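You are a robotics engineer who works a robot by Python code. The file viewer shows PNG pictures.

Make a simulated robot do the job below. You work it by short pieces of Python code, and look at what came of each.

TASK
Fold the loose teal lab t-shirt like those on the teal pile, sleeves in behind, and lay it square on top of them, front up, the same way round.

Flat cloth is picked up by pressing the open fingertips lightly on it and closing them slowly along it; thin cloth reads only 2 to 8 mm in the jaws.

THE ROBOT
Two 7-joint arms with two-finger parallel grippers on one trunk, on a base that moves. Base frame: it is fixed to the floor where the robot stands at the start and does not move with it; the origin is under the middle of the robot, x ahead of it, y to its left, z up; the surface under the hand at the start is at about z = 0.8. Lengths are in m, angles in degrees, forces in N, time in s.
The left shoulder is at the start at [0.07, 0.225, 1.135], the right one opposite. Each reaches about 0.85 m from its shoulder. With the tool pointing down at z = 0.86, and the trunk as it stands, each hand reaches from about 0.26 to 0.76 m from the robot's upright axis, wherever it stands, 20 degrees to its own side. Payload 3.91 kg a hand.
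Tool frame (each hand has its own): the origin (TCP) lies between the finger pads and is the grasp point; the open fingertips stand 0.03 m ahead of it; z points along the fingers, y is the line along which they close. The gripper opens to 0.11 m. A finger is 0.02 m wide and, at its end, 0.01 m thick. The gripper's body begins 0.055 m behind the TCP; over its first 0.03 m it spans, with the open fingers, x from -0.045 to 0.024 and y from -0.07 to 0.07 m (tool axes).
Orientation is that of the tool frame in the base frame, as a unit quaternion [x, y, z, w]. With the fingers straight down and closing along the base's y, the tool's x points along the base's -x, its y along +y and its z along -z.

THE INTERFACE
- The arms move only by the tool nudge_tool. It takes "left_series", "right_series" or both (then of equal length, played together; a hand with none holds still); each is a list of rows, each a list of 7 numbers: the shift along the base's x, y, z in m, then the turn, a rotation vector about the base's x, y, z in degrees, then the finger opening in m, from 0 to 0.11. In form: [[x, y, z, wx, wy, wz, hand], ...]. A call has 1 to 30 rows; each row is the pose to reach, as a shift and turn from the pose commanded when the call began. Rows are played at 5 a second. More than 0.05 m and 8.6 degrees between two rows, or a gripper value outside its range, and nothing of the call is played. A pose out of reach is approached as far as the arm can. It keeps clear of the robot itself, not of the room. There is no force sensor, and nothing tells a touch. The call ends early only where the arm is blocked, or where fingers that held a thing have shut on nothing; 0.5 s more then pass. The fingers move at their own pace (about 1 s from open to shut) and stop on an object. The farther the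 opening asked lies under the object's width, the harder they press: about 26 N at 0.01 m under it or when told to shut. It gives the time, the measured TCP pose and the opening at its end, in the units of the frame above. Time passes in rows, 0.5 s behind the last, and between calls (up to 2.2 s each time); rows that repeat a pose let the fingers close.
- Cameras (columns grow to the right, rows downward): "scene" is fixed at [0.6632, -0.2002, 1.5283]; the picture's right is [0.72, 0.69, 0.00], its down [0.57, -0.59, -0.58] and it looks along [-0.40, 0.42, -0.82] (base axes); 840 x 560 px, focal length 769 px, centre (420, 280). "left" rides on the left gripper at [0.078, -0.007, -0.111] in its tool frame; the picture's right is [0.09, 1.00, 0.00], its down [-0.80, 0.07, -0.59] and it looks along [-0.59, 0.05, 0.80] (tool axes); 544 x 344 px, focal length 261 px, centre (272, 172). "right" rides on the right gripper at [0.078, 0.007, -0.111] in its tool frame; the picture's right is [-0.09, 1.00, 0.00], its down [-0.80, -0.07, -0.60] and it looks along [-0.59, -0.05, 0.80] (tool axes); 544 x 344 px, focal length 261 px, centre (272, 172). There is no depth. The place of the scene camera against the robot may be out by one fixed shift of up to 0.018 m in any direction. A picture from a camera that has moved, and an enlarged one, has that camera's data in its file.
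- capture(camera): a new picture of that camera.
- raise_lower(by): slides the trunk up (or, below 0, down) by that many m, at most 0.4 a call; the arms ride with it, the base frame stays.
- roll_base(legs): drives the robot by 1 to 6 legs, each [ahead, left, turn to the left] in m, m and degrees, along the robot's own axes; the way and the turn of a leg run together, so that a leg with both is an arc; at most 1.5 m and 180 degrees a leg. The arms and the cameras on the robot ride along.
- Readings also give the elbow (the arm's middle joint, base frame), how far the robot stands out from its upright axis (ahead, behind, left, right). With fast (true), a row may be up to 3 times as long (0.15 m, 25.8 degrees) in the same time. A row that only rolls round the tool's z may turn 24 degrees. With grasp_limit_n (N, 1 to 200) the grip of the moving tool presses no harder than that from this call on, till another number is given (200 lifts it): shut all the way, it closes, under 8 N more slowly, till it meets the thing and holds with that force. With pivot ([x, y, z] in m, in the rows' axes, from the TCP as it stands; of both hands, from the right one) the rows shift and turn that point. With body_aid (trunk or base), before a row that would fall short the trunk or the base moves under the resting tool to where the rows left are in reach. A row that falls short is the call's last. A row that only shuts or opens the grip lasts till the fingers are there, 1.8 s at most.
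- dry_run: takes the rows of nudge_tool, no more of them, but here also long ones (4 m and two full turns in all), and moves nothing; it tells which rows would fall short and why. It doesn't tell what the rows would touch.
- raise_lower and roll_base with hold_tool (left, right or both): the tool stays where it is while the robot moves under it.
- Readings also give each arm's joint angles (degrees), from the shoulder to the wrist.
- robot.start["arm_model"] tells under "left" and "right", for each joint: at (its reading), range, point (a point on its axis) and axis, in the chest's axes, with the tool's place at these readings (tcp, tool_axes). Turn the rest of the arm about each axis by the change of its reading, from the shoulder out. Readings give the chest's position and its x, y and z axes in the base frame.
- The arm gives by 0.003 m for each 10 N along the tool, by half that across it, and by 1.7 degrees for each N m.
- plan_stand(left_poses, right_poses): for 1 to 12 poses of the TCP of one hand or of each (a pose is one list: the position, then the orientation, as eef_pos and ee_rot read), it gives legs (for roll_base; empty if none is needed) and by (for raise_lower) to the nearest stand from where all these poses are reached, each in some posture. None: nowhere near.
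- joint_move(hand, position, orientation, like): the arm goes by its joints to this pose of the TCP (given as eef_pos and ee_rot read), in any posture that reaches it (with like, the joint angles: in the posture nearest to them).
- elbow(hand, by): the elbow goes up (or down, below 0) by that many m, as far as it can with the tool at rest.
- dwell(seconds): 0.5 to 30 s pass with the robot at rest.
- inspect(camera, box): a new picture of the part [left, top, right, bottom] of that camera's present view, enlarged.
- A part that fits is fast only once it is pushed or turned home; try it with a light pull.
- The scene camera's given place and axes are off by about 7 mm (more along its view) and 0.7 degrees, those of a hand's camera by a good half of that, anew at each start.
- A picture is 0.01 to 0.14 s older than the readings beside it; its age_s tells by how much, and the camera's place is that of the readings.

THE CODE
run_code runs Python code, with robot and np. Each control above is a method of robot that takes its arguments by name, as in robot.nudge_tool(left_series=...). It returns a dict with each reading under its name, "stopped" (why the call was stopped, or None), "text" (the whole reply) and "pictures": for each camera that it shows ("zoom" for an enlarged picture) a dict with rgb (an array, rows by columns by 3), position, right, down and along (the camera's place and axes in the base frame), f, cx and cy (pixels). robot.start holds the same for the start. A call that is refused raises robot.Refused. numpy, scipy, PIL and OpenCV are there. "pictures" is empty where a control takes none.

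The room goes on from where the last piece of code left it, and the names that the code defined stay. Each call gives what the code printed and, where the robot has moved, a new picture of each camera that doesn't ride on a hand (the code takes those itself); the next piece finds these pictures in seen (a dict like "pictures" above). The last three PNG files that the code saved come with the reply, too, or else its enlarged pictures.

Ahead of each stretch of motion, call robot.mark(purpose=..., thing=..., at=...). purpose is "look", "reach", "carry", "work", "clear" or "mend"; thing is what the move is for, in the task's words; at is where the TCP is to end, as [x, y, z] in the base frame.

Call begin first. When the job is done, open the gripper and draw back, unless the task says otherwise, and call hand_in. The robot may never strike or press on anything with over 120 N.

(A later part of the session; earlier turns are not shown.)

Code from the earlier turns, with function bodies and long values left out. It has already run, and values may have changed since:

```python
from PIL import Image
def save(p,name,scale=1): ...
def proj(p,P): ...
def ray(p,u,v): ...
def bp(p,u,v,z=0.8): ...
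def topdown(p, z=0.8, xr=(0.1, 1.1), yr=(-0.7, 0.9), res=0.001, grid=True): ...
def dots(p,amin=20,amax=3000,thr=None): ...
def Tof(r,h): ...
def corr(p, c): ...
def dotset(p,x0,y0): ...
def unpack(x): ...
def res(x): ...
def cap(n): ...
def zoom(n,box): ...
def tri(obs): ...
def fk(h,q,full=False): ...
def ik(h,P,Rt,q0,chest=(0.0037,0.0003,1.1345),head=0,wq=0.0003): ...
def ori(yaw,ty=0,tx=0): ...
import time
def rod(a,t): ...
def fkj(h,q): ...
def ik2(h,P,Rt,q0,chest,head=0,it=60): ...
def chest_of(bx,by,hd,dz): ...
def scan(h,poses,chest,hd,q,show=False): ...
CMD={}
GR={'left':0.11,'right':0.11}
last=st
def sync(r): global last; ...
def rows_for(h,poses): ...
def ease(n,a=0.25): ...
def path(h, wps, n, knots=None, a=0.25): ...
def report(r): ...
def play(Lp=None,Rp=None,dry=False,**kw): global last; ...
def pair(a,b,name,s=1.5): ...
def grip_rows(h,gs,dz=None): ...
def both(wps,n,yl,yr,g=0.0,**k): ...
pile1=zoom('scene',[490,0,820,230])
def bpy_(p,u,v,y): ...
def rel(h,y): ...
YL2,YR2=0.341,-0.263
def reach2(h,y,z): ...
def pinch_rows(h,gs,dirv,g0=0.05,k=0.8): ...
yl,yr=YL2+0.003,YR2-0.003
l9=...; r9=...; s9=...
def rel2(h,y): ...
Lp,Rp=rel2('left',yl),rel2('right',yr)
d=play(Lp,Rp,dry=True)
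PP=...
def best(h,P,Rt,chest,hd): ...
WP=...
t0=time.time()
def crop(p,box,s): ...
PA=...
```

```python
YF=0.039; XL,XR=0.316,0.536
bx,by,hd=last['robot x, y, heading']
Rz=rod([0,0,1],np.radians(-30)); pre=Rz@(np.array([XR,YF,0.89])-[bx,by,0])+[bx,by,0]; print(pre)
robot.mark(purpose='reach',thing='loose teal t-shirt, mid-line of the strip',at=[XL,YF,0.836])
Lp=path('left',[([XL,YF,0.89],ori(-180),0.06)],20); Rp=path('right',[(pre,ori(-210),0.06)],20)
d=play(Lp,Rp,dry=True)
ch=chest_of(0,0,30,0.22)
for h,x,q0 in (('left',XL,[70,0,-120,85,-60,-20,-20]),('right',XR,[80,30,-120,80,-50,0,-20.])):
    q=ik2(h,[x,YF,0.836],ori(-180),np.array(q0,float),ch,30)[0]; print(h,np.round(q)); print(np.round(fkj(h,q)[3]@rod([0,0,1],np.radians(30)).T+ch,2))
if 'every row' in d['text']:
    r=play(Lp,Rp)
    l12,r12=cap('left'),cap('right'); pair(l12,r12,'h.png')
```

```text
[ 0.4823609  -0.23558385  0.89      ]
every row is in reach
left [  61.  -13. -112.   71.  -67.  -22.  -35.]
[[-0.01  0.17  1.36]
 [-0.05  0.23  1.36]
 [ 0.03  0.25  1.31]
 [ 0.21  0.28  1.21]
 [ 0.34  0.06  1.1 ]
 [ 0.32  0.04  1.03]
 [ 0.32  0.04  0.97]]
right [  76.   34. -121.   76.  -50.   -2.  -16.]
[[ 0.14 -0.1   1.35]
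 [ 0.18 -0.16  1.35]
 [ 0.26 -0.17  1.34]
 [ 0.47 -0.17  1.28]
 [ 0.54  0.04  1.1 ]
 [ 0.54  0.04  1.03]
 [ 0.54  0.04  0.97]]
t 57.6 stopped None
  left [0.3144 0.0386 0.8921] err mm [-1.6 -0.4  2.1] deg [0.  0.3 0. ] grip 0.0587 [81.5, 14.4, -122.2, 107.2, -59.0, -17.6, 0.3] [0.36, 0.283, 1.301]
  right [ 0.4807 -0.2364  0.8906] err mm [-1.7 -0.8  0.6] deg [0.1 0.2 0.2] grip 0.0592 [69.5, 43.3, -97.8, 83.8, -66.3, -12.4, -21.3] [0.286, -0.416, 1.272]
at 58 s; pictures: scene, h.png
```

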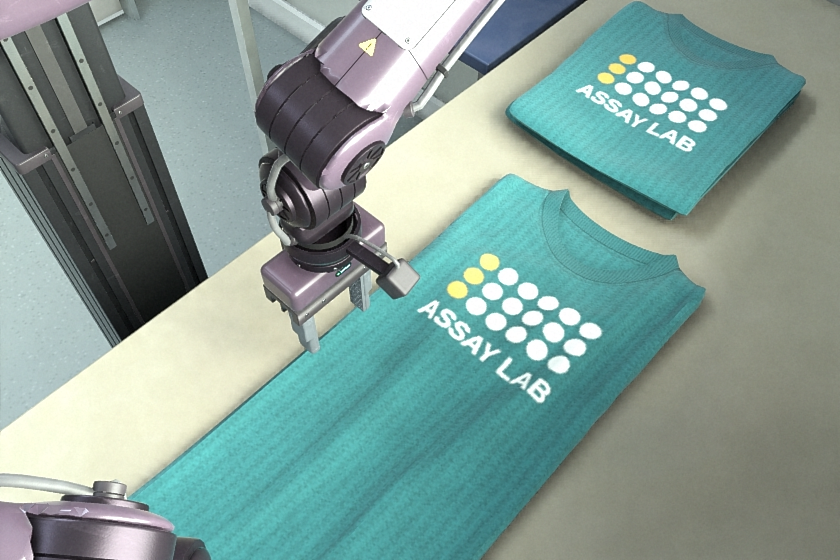

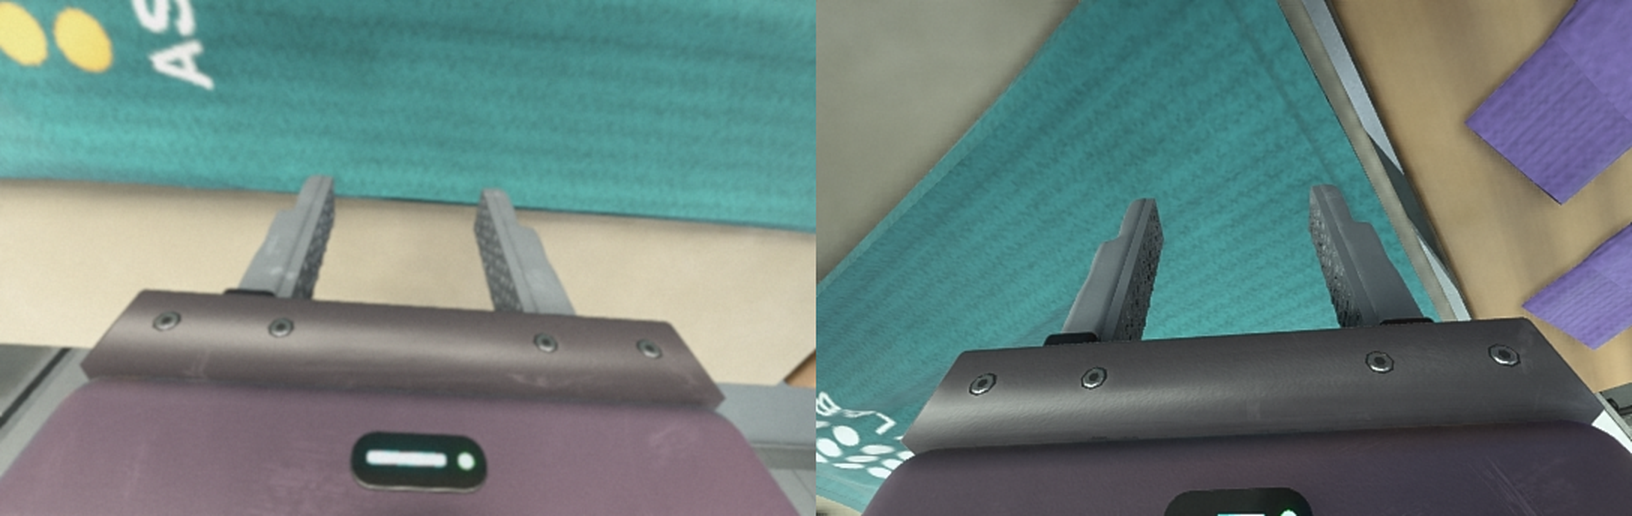

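```python
robot.mark(purpose='reach',thing='loose teal t-shirt, mid-line of the strip',at=[XR,YF,0.89])
r=robot.roll_base(legs=[[0,0,30]],hold_tool='left'); print(r['text']); sync(r)
l13,r13=cap('left'),cap('right'); pair(l13,r13,'h.png')
a=topdown(l13,z=0.808,xr=(0.2,0.65),yr=(-0.2,0.3),res=0.0007); b=topdown(r13,z=0.808,xr=(0.2,0.65),yr=(-0.2,0.3),res=0.0007)
Image.fromarray(np.hstack([np.array(a),np.array(b)])).save('t.png')
```

```text
time_s: 62.5
left_eef_pos: [0.3154, 0.0364, 0.8915]
left_ee_rot: [1.0, -0.004, -0.003, 0.001]
left_grip_width: 0.0587
left_joint angles: [78.9, -16.3, -119.9, 83.9, -62.4, -7.7, -19.0]
left_elbow: [0.239, 0.279, 1.291]
right_eef_pos: [0.535, 0.0319, 0.8914]
right_ee_rot: [1.0, -0.002, -0.002, -0.001]
right_grip_width: 0.0592
right_joint angles: [69.7, 43.2, -97.7, 83.9, -66.6, -12.4, -21.1]
right_elbow: [0.455, -0.22, 1.272]
trunk travel left (down, up): [-0.85, 0.09]
robot x, y, heading: [0.0005, 0.002, 29.6]
stands out: [0.57, 0.26, 0.29, 0.49]
chest position: [0.0061, 0.0003, 1.3548]
chest axes: [[0.8694, 0.4941, -0.004], [-0.4941, 0.8694, 0.002], [0.0045, 0.0003, 1.0]]
at 62 s; pictures: scene, h.png, t.png
```

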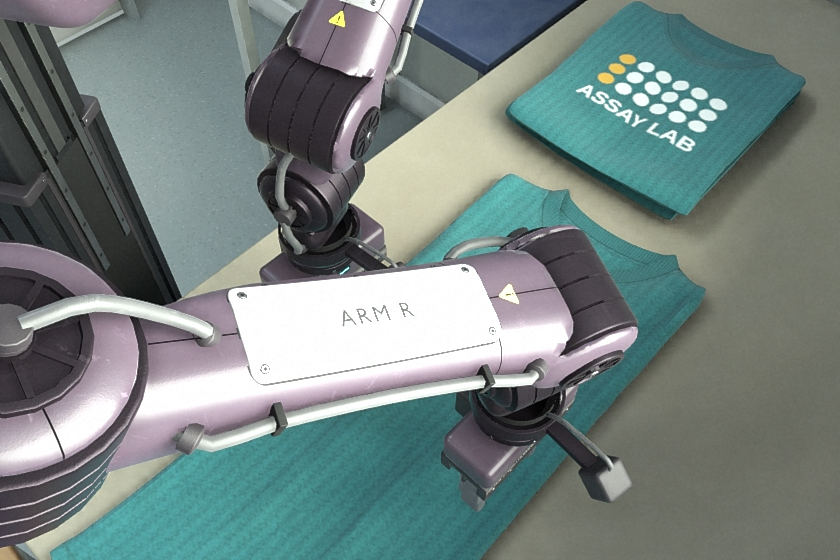

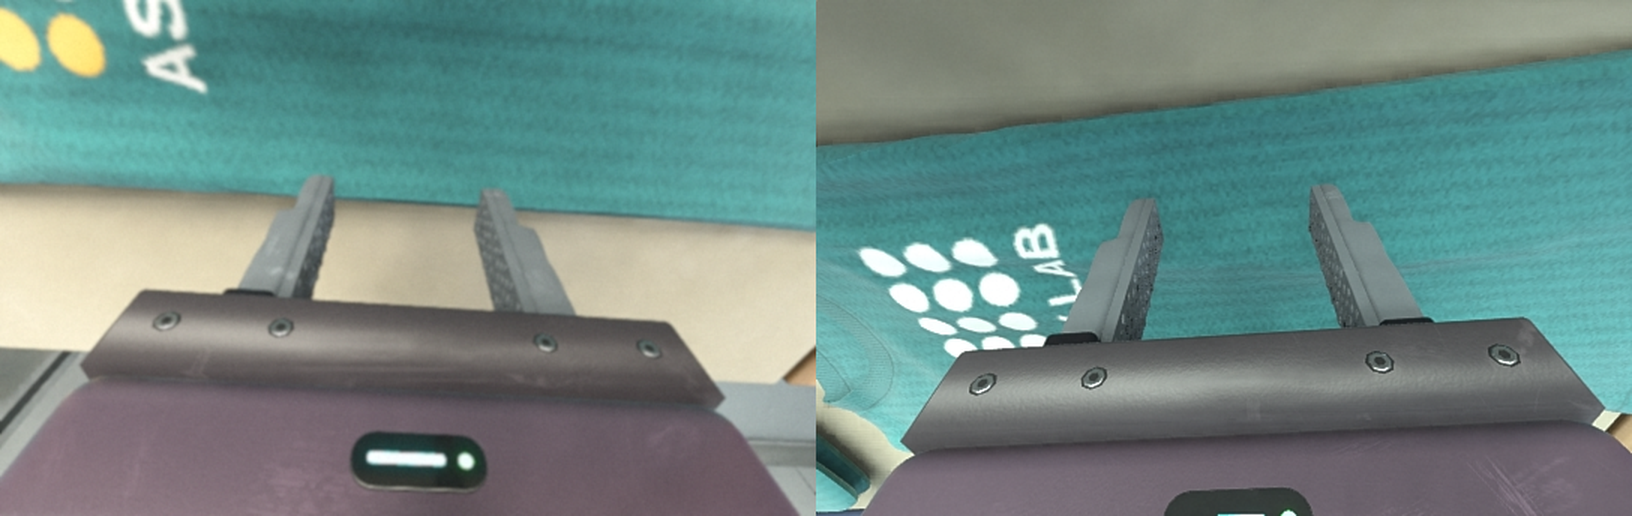

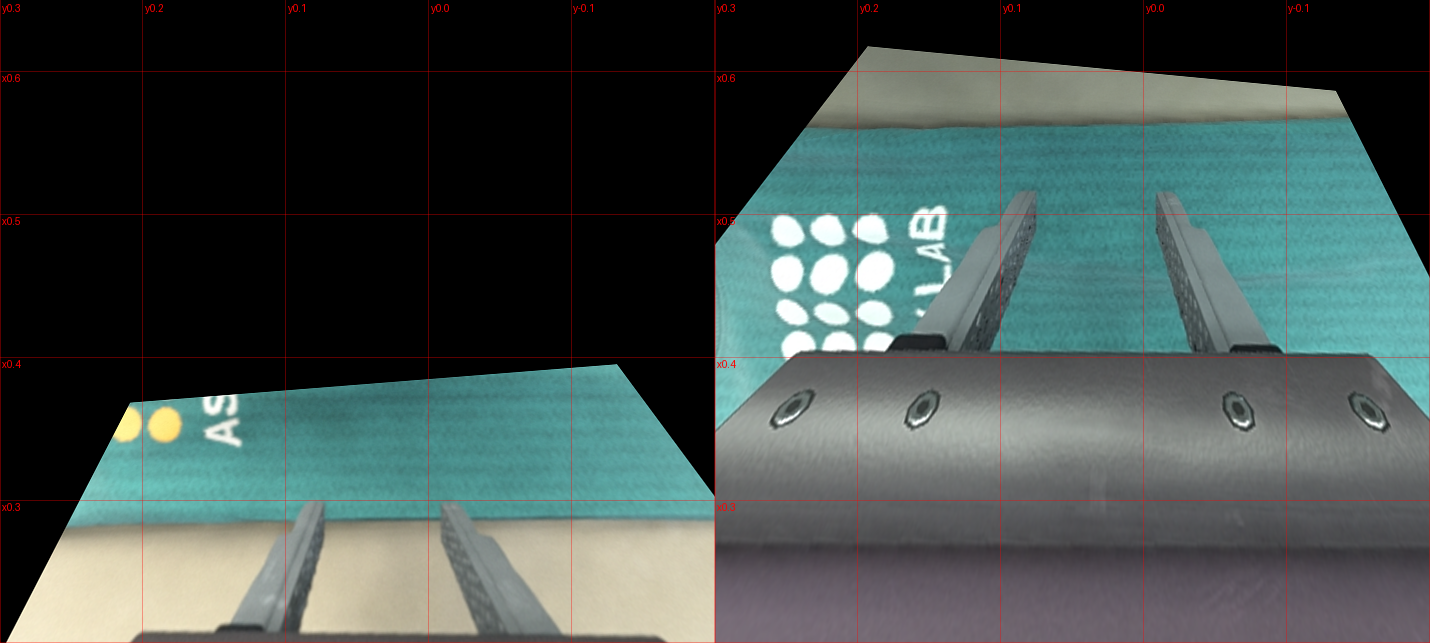

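```python
XL,XR=0.316,0.535
robot.mark(purpose='reach',thing='loose teal t-shirt, mid-line of the strip',at=[XL,YF,0.835])
Lp=path('left',[([XL,YF,0.832],ori(-180),0.06)],6,a=0.4); Rp=path('right',[([XR,YF,0.832],ori(-180),0.06)],6,a=0.4)
d=play(Lp,Rp,dry=True)
if 'every row' in d['text']:
    r=play(Lp,Rp)
    l14,r14=cap('left'),cap('right'); pair(l14,r14,'h.png')
```

```text
every row is in reach
t 63.9 stopped None
  left [0.3153 0.0393 0.8346] err mm [-0.7  0.3  2.6] deg [ 0.  -0.1 -0. ] grip 0.0585 [65.2, -14.2, -117.7, 73.0, -62.8, -17.2, -30.7] [0.217, 0.278, 1.227]
  right [0.5349 0.0393 0.8343] err mm [-0.1  0.3  2.3] deg [ 0.1  0.1 -0.2] grip 0.0591 [64.5, 37.3, -100.1, 73.5, -59.4, -12.2, -25.5] [0.449, -0.195, 1.245]
at 64 s; pictures: scene, h.png
```

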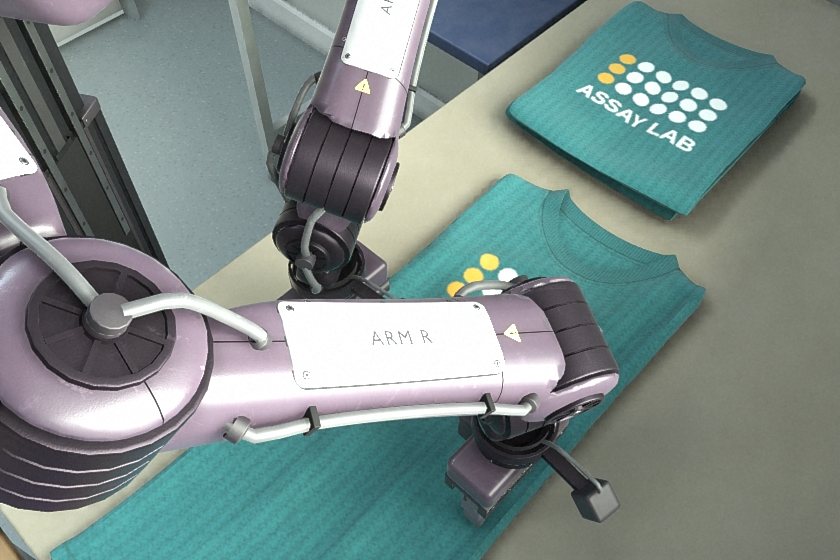

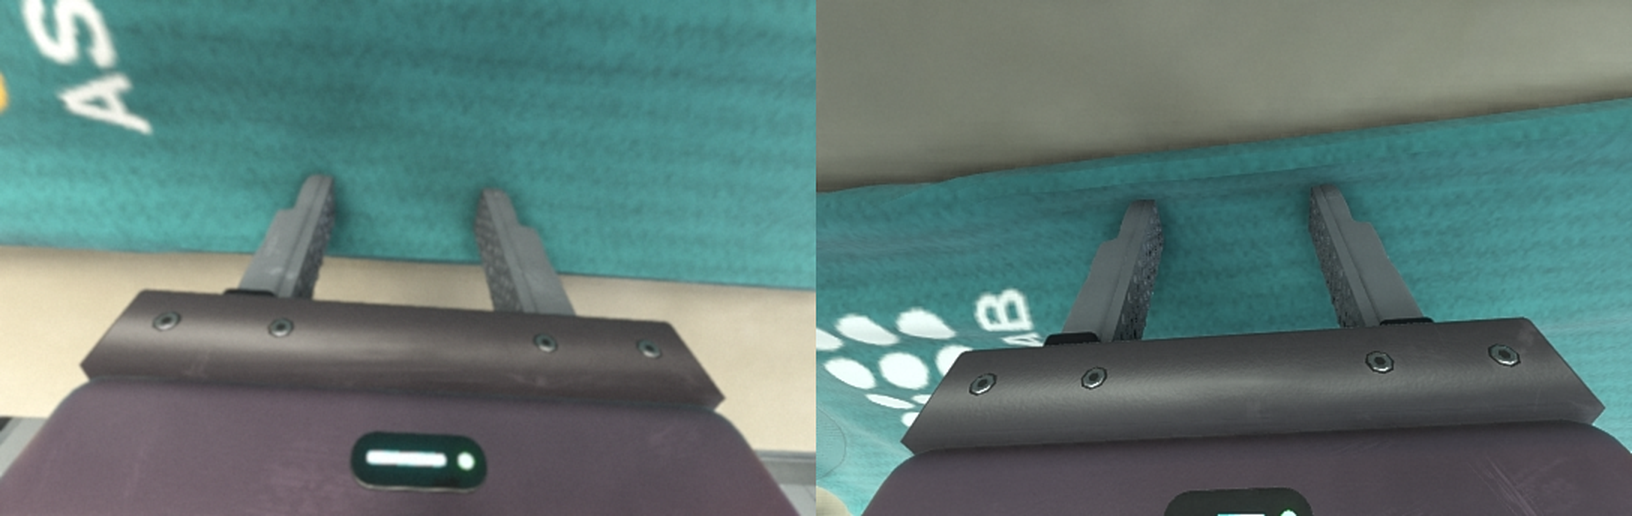

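```python
gs=[0.055,0.05,0.045,0.04,0.035,0.03,0.025,0.02,0.014,0.007,0.0,0.0]
r=play(pinch_rows('left',gs,[0,1,0],g0=0.06,k=0.7),pinch_rows('right',gs,[0,1,0],g0=0.06,k=0.7))
l15,r15=cap('left'),cap('right'); pair(l15,r15,'h.png')
a=zoom('left',[170,50,370,176]); b=zoom('right',[170,50,370,176]); pair(a,b,'z.png')
```

```text
t 71.3 stopped None
  left [0.3158 0.0553 0.8349] err mm [-0.2 -2.9  2.9] deg [-0.2 -0.2 -0.1] grip 0.0083 [66.3, -11.3, -117.7, 75.4, -62.0, -17.2, -31.6] [0.215, 0.294, 1.23]
  right [0.5352 0.057  0.8342] err mm [ 0.2 -1.2  2.2] deg [ 0.   0.1 -0.1] grip 0.008 [64.7, 34.0, -99.7, 70.6, -60.4, -12.0, -24.9] [0.45, -0.178, 1.241]
at 71 s; pictures: scene, h.png, z.png
```

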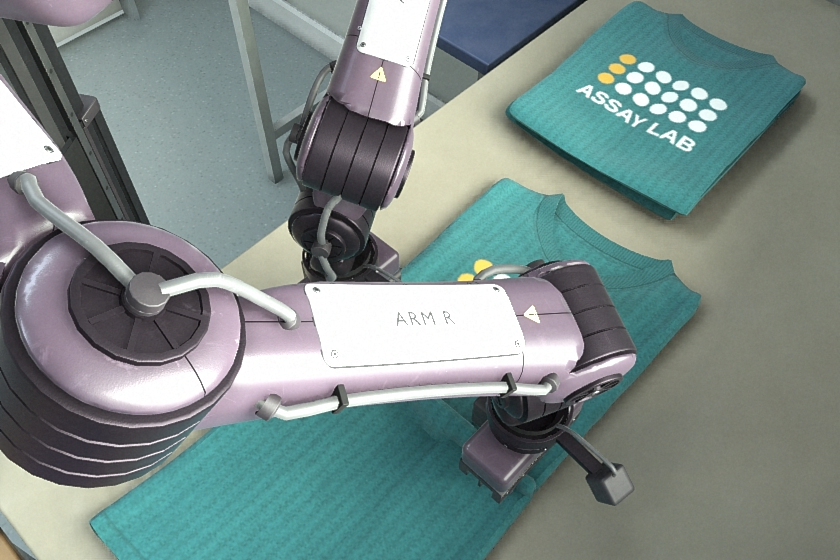

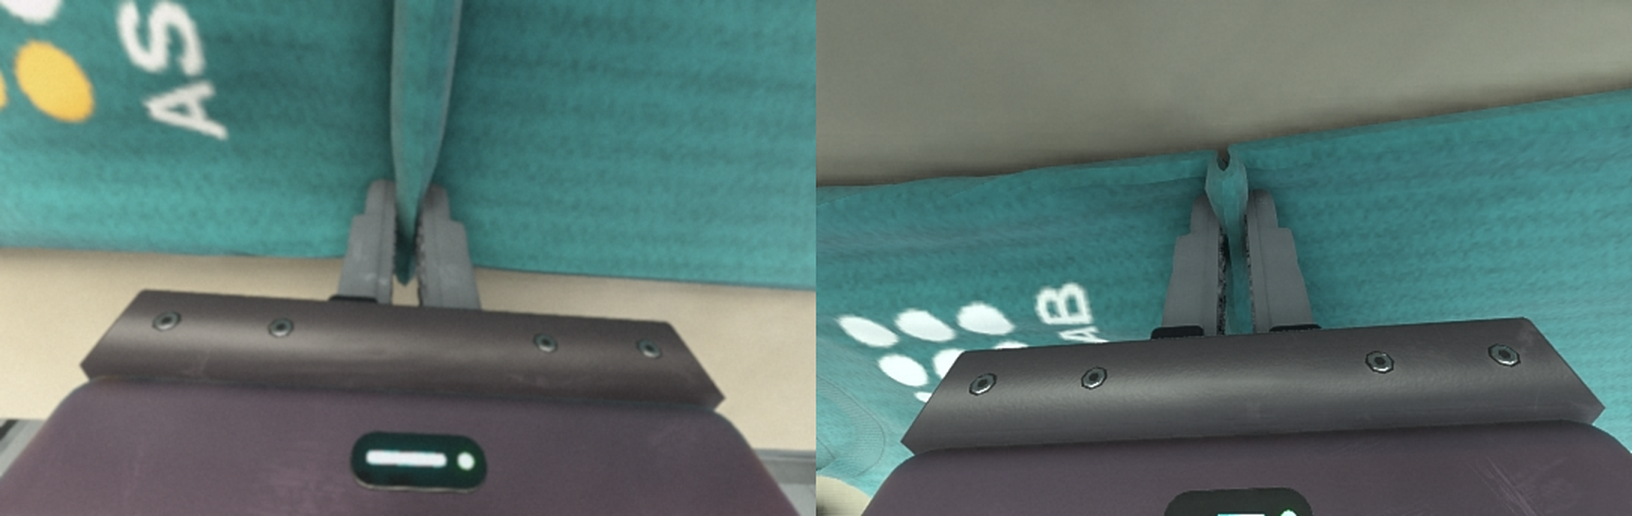

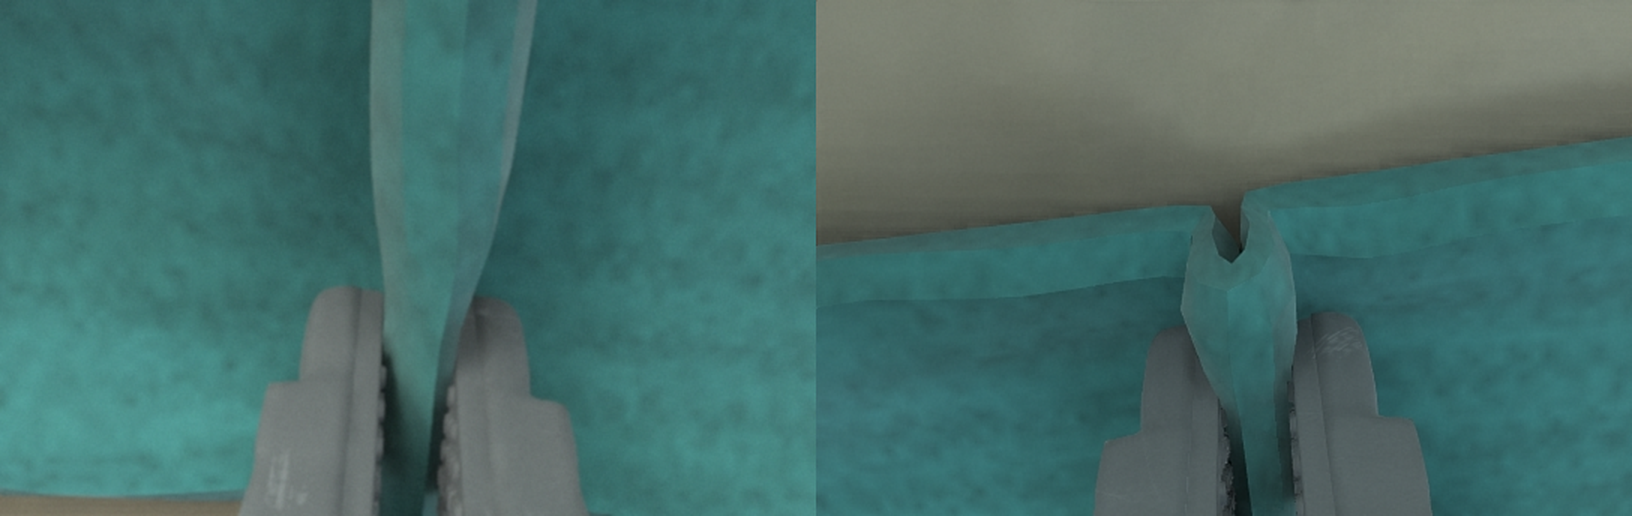

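```python
HW=0.1095+0.0015
def both3(wps,n,g=0.0,hw=None,**k):
    hw=hw or HW
    return (path('left',[([x-hw,y,z],ori(-180,0,t),g) for x,y,z,t in wps],n,**k),path('right',[([x+hw,y,z],ori(-180,0,t),g) for x,y,z,t in wps],n,**k))
ok=False
for top in ((0.41,0.345,1.15,5),(0.41,0.33,1.15,8),(0.41,0.315,1.15,8),(0.41,0.30,1.15,5)):
    Lp,Rp=both3([(0.4255,0.075,0.87,0),(0.424,0.2,1.01,0),top],28,a=0.2); print(top); d=play(Lp,Rp,dry=True)
    if 'every row' in d['text']: ok=True; break
if ok:
    robot.mark(purpose='work',thing='loose teal t-shirt: fold in half, hem behind',at=[top[0]-HW,top[1],top[2]])
    r=play(Lp,Rp)
    l16,r16=cap('left'),cap('right'); pair(l16,r16,'h.png')
```

```text
(0.41, 0.345, 1.15, 5)
every row is in reach
t 78.3 stopped None
  left [0.2995 0.3452 1.1502] err mm [0.5 0.2 0.2] deg [-0.2  0.  -0.1] grip 0.0083 [127.3, 33.3, -121.9, 117.4, -71.2, 19.3, -41.2] [0.061, 0.466, 1.505]
  right [0.521 0.345 1.151] err mm [-0.  0.  1.] deg [-0.1 -0.2 -0. ] grip 0.008 [107.7, -15.0, -127.5, 38.0, -69.8, 43.5, -3.2] [0.366, 0.056, 1.431]
at 78 s; pictures: scene, h.png
```

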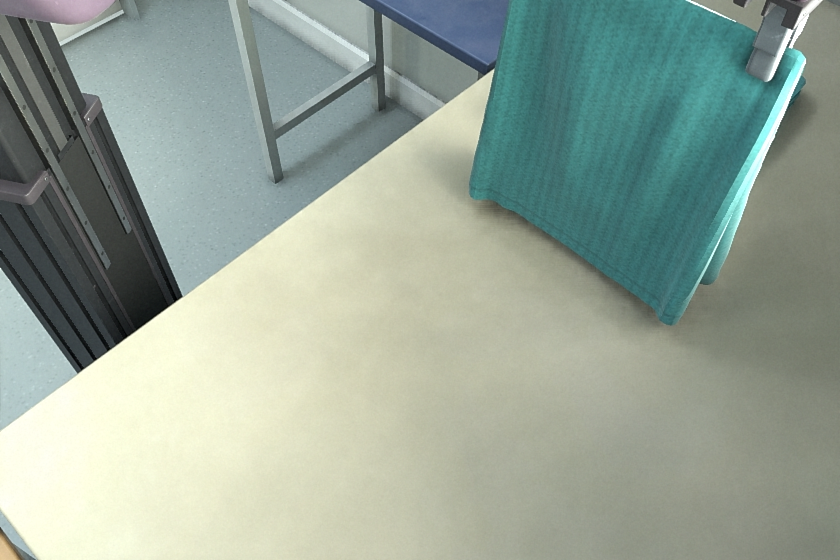

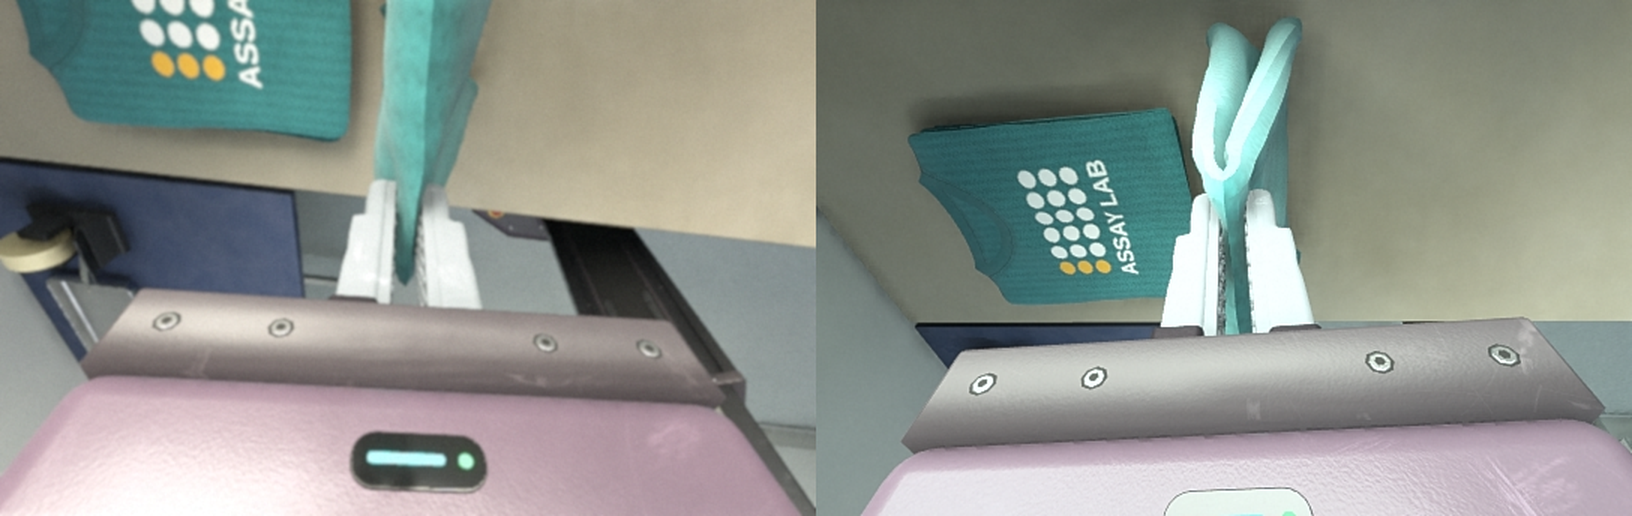

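```python
zr16=zoom('right',[50,55,270,215]); zl16=zoom('left',[0,0,260,120])
save(zr16,'zr.png',2.5); save(zl16,'zl.png',2.5)
def dgrid(p,thr,amin):
    D_=dots(p,amin=amin,amax=5000,thr=thr); out={}
    for u,v,a in D_:
        P=bp(p,u,v,0.833); i=round((P[0]-0.276)/0.028); j=round((P[1]-0.571)/0.0275)
        if 0<=i<6 and 0<=j<3: out[(i,j)]=(u,v)
    return out
A=dgrid(pile1,170,300); B=dgrid(zr16,140,60); Cc=dgrid(zl16,170,100)
print(len(A),len(B),len(Cc))
for k in sorted(A):
    obs=[(p,)+d[k] for p,d in((pile1,A),(zr16,B),(zl16,Cc)) if k in d]
    if len(obs)>1:
        P,e=tri(obs); print(k,np.round(P,4),[x.tolist() for x in e])
a=topdown(zr16,z=0.83,xr=(0.15,0.55),yr=(0.38,0.85),res=0.0006); b=topdown(zl16,z=0.83,xr=(0.15,0.55),yr=(0.38,0.85),res=0.0006)
Image.fromarray(np.hstack([np.array(a),np.array(b)])).save('t.png')
```

```text
18 18 6
(0, 0) [0.277  0.5698 0.8363] [[-0.1, -3.7], [1.3, -2.3], [-0.4, 0.8]]
(0, 1) [0.2762 0.5971 0.8358] [[-0.0, -3.7], [1.3, -2.3], [-0.3, 0.7]]
(0, 2) [0.2751 0.6242 0.8356] [[0.1, -3.8], [1.3, -2.3], [-0.1, 0.7]]
(1, 0) [0.3052 0.5707 0.8343] [[-0.2, -3.7], [1.2, -2.4], [-0.2, 0.8]]
(1, 1) [0.3046 0.5985 0.8357] [[-0.1, -3.7], [1.2, -2.3], [-0.2, 0.8]]
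(1, 2) [0.3038 0.6262 0.8366] [[-0.1, -3.8], [1.2, -2.4], [-0.2, 0.7]]
(2, 0) [0.3314 0.5743 0.8288] [[-1.7, -3.7], [0.4, -2.3]]
(2, 1) [0.3308 0.6025 0.8305] [[-1.6, -3.7], [0.5, -2.3]]
(2, 2) [0.3297 0.6305 0.8317] [[-1.5, -3.8], [0.6, -2.3]]
(3, 0) [0.358  0.5754 0.8277] [[-1.8, -3.5], [0.3, -2.4]]
(3, 1) [0.357  0.6034 0.8298] [[-1.8, -3.7], [0.4, -2.4]]
(3, 2) [0.3561 0.6313 0.8317] [[-1.7, -3.7], [0.4, -2.4]]
(4, 0) [0.3857 0.5761 0.8309] [[-2.1, -3.5], [0.2, -2.5]]
(4, 1) [0.3848 0.6039 0.8322] [[-2.0, -3.4], [0.2, -2.4]]
(4, 2) [0.3838 0.632  0.8335] [[-2.0, -3.6], [0.3, -2.5]]
(5, 0) [0.4146 0.5775 0.8319] [[-2.3, -3.2], [0.1, -2.5]]
(5, 1) [0.4132 0.6054 0.8315] [[-2.3, -3.3], [0.1, -2.5]]
(5, 2) [0.4122 0.633  0.8315] [[-2.2, -3.3], [0.1, -2.5]]
at 80 s; pictures: zr.png, zl.png, t.png
```

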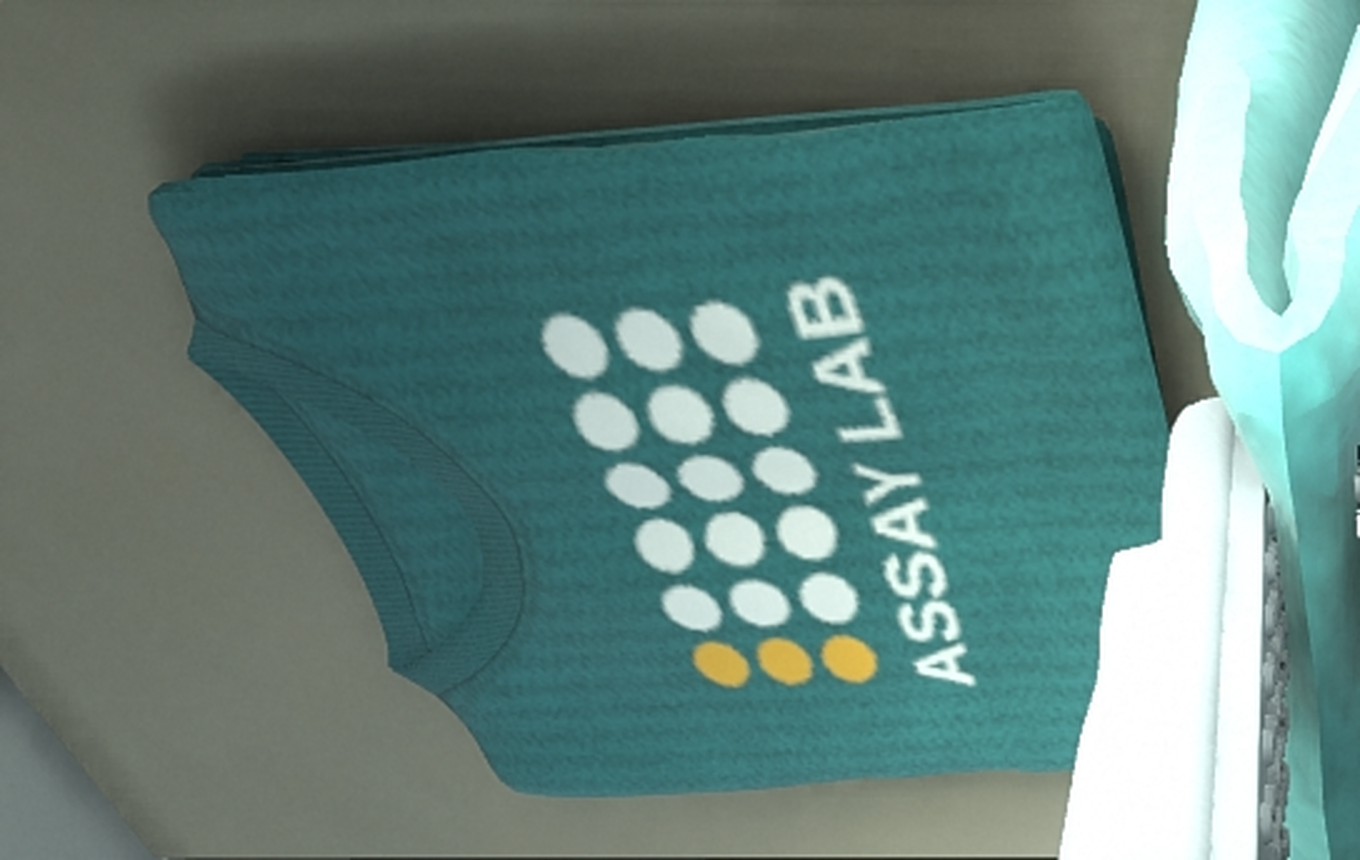

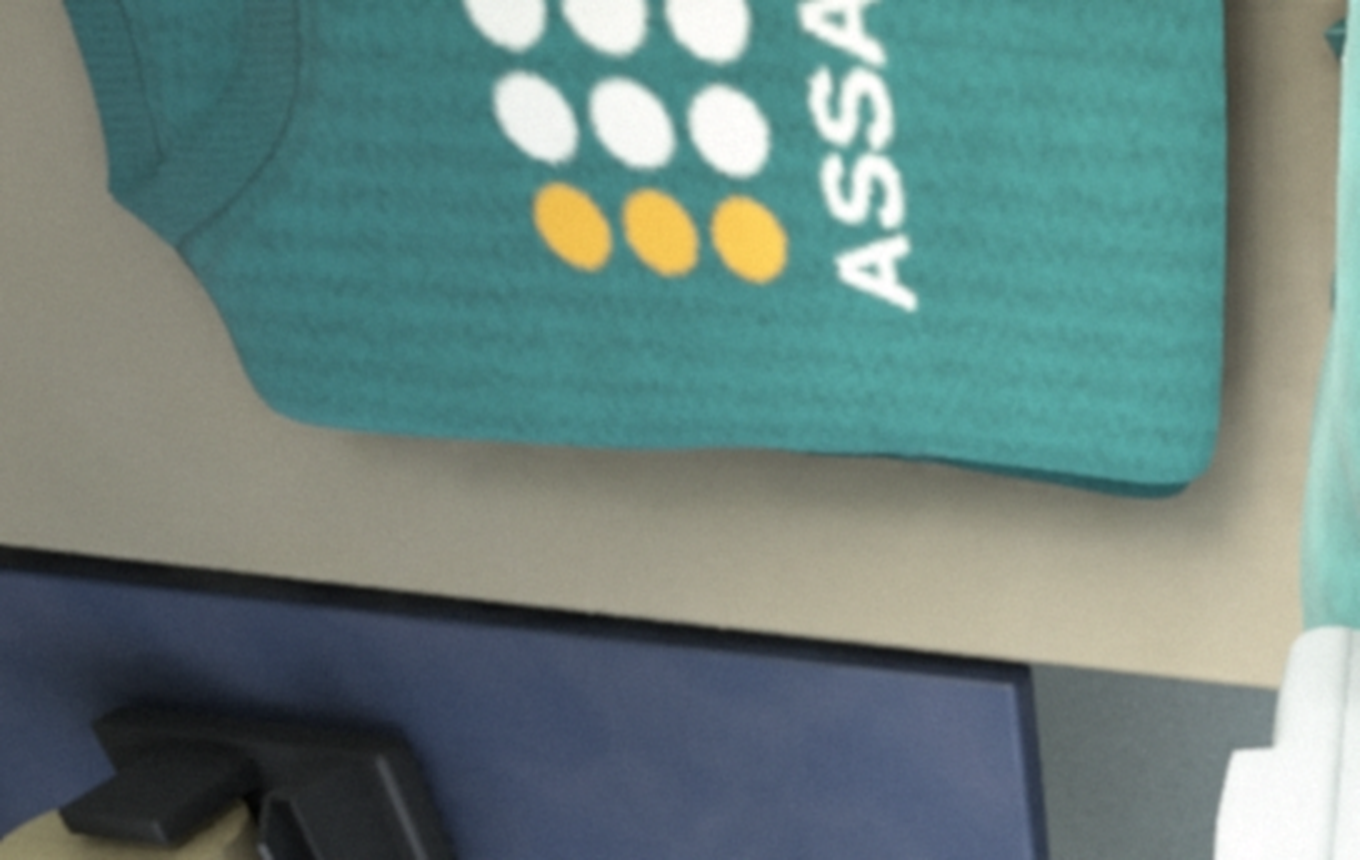

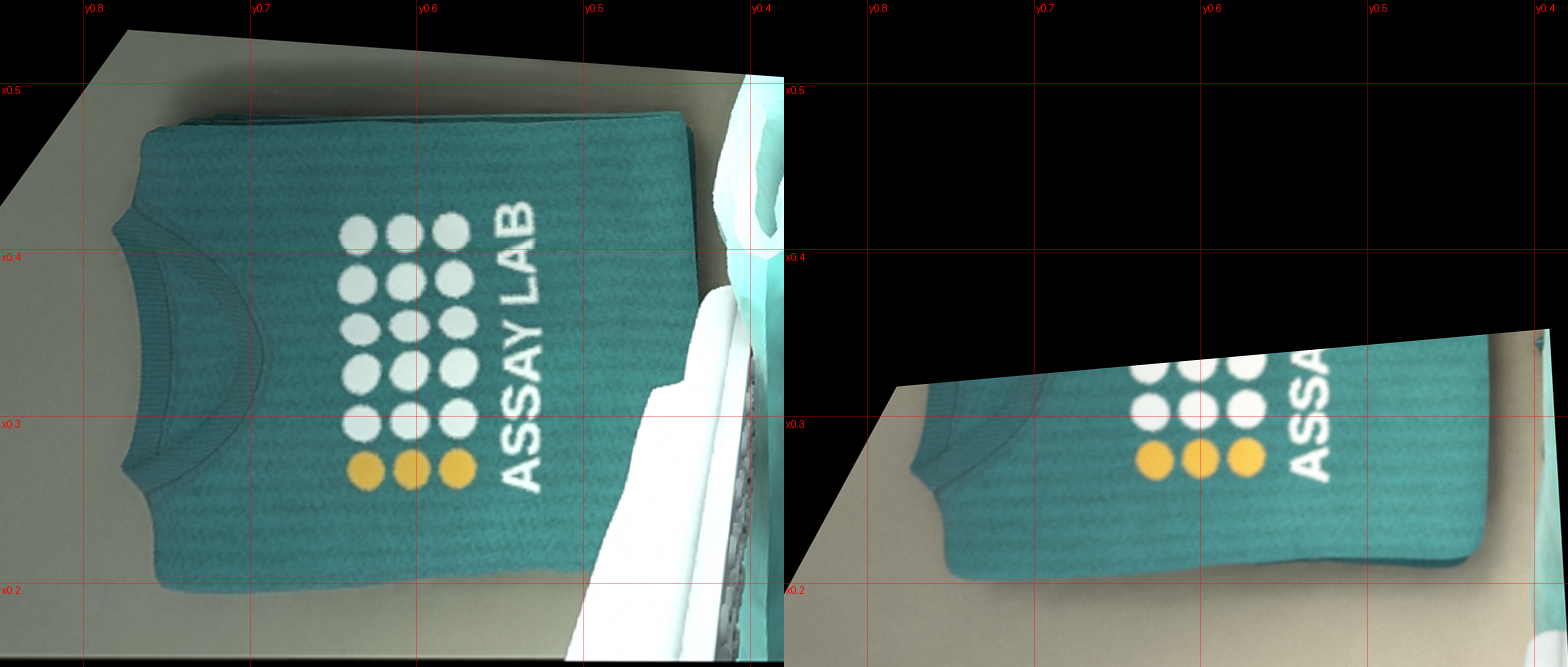

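```python
robot.mark(purpose='carry',thing='folded teal t-shirt, to the teal pile',at=[0.30,0.345,1.23])
r=robot.raise_lower(by=0.08); print(r['text'])
for h in CMD: CMD[h]=(CMD[h][0]+[0,0,0.08],CMD[h][1])
last=r; report(r)
l17,r17=cap('left'),cap('right'); pair(l17,r17,'h.png')
PB=[(0.39,0.45,1.23,12),(0.355,0.6,1.23,27),(0.339,0.72,1.225,40),(0.339,0.775,1.21,45),(0.34,0.7,1.14,42),(0.343,0.6,1.04,38),(0.345,0.52,0.96,34),(0.346,0.44,0.875,30)]
for B in ((0,0.17,47),(-0.026,0.168,47),(-0.01,0.17,52),(-0.01,0.14,52)):
    for h,dx in (('left',-HW),('right',HW)):
        q=np.array(r[h+'_joint angles']); s1=''
        for f in (0.33,0.66,1):
            hd=29.6+(B[2]-29.6)*f
            o,q=scan(h,[([0.41+dx,0.345,1.23],ori(-180,0,5))],chest_of(B[0]*f,B[1]*f,hd,0.3),hd,q); s1+=o
        print(B,h[0],s1,'|',scan(h,[([x+dx,y,z],ori(-180,0,t)) for x,y,z,t in PB],chest_of(*B,0.3),B[2],q)[0])
```

```text
time_s: 81.3
left_eef_pos: [0.2993, 0.3451, 1.2291]
left_ee_rot: [0.999, -0.002, 0.002, -0.043]
left_grip_width: 0.0083
left_joint angles: [127.3, 33.3, -122.0, 117.8, -71.0, 18.9, -40.8]
left_elbow: [0.061, 0.466, 1.5849]
right_eef_pos: [0.521, 0.3457, 1.2294]
right_ee_rot: [0.999, -0.001, 0.001, -0.043]
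right_grip_width: 0.008
right_joint angles: [108.2, -14.9, -128.7, 39.2, -68.1, 44.4, -1.6]
right_elbow: [0.366, 0.055, 1.513]
trunk travel left (down, up): [-0.93, 0.01]
robot x, y, heading: [0.0005, 0.002, 29.6]
stands out: [0.71, 0.26, 0.45, 0.29]
chest position: [0.0054, 0.0048, 1.4352]
chest axes: [[0.8695, 0.494, -0.005], [-0.494, 0.8695, -0.0011], [0.0038, 0.0034, 1.0]]
t 81.3 stopped None
  left [0.2993 0.3451 1.2291] err mm [ 0.3  0.1 -0.9] deg [-0.1 -0.2 -0.2] grip 0.0083 [127.3, 33.3, -122.0, 117.8, -71.0, 18.9, -40.8] [0.061, 0.466, 1.5849]
  right [0.521  0.3457 1.2294] err mm [-0.   0.7 -0.6] deg [-0.1 -0.1 -0.1] grip 0.008 [108.2, -14.9, -128.7, 39.2, -68.1, 44.4, -1.6] [0.366, 0.055, 1.513]
(0, 0.17, 47) l   23  25  13 |   21  15  11  10  10   8   5   7
(0, 0.17, 47) r   21  19  13 |   22  29  31  21  30  25  25  25
(-0.026, 0.168, 47) l   23  23  10 |   18  15  11  10  10   8   6   8
(-0.026, 0.168, 47) r   20  19  13 |   22  29  31  19  30  25  25  25
(-0.01, 0.17, 52) l   24  21   6 |   15  18  13  12  11   8   5   9
(-0.01, 0.17, 52) r   21  18   8 |   20  28  31  31  28  25  25  25
(-0.01, 0.14, 52) l   23  23  10 |   17  16  13  13  12  10   8  11
(-0.01, 0.14, 52) r   20  18  11 |   21  28  30  22  29  25  25  25
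at 81 s; pictures: scene, h.png
```

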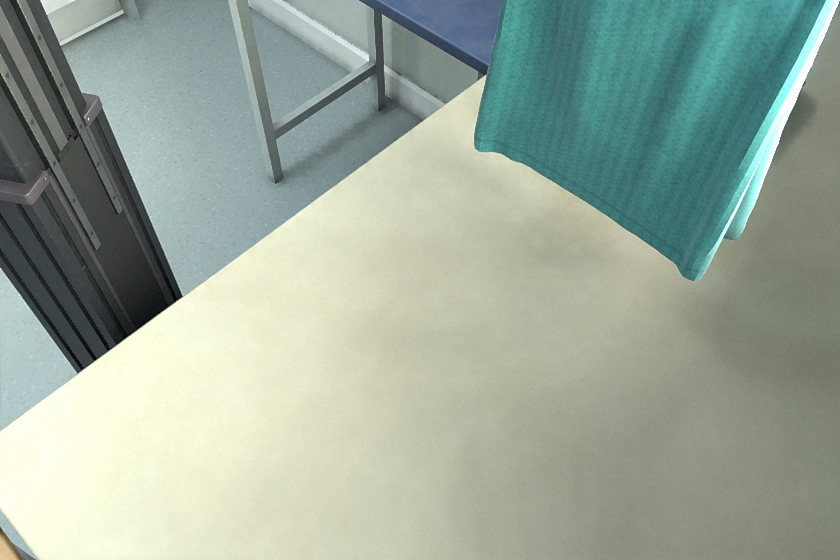

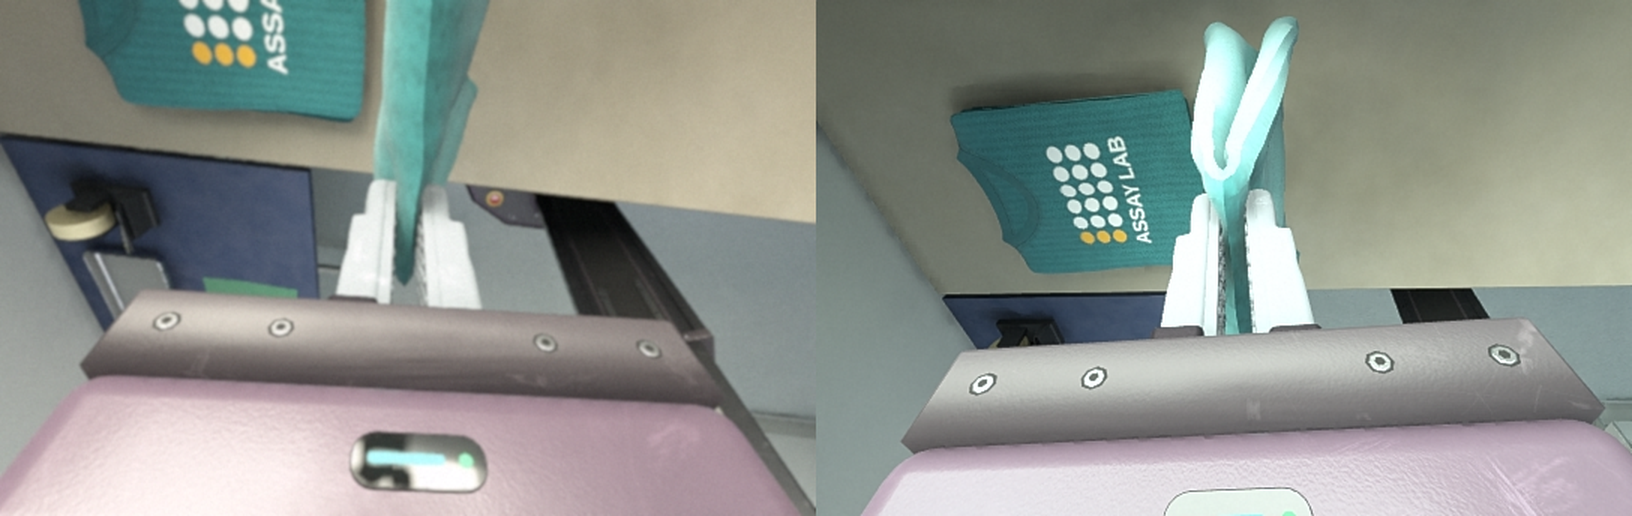

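```python
r=robot.roll_base(legs=[[0.071,0.125,22.4]],hold_tool='both'); print(r['text']); report(r); sync(r)
l18,r18=cap('left'),cap('right'); pair(l18,r18,'h.png')
s18=cap('scene'); save(zoom('scene',[450,0,840,300]),'z.png',1.6)
```

```text
time_s: 86.3
left_eef_pos: [0.2969, 0.347, 1.2303]
left_ee_rot: [0.999, 0.003, 0.0, -0.044]
left_grip_width: 0.0083
left_joint angles: [121.7, -13.7, -105.2, 92.7, -69.7, 26.5, -35.4]
left_elbow: [0.057, 0.475, 1.581]
right_eef_pos: [0.5178, 0.3482, 1.2301]
right_ee_rot: [0.999, 0.005, 0.001, -0.044]
right_grip_width: 0.008
right_joint angles: [124.8, 55.9, -125.0, 101.8, -75.8, 16.5, 4.8]
right_elbow: [0.477, 0.037, 1.529]
trunk travel left (down, up): [-0.93, 0.01]
robot x, y, heading: [-0.0272, 0.1414, 52.6]
stands out: [0.55, 0.26, 0.29, 0.55]
chest position: [-0.0229, 0.1439, 1.4349]
chest axes: [[0.6092, 0.793, -0.0038], [-0.793, 0.6093, 0.0022], [0.0041, 0.0017, 1.0]]
t 86.3 stopped None
  left [0.2969 0.347  1.2303] err mm [-2.1  2.   0.3] deg [ 0.  -0.   0.3] grip 0.0083 [121.7, -13.7, -105.2, 92.7, -69.7, 26.5, -35.4] [0.057, 0.475, 1.581]
  right [0.5178 0.3482 1.2301] err mm [-3.2  3.2  0.1] deg [ 0.  -0.1  0.6] grip 0.008 [124.8, 55.9, -125.0, 101.8, -75.8, 16.5, 4.8] [0.477, 0.037, 1.529]
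at 87 s; pictures: scene, h.png, z.png
```

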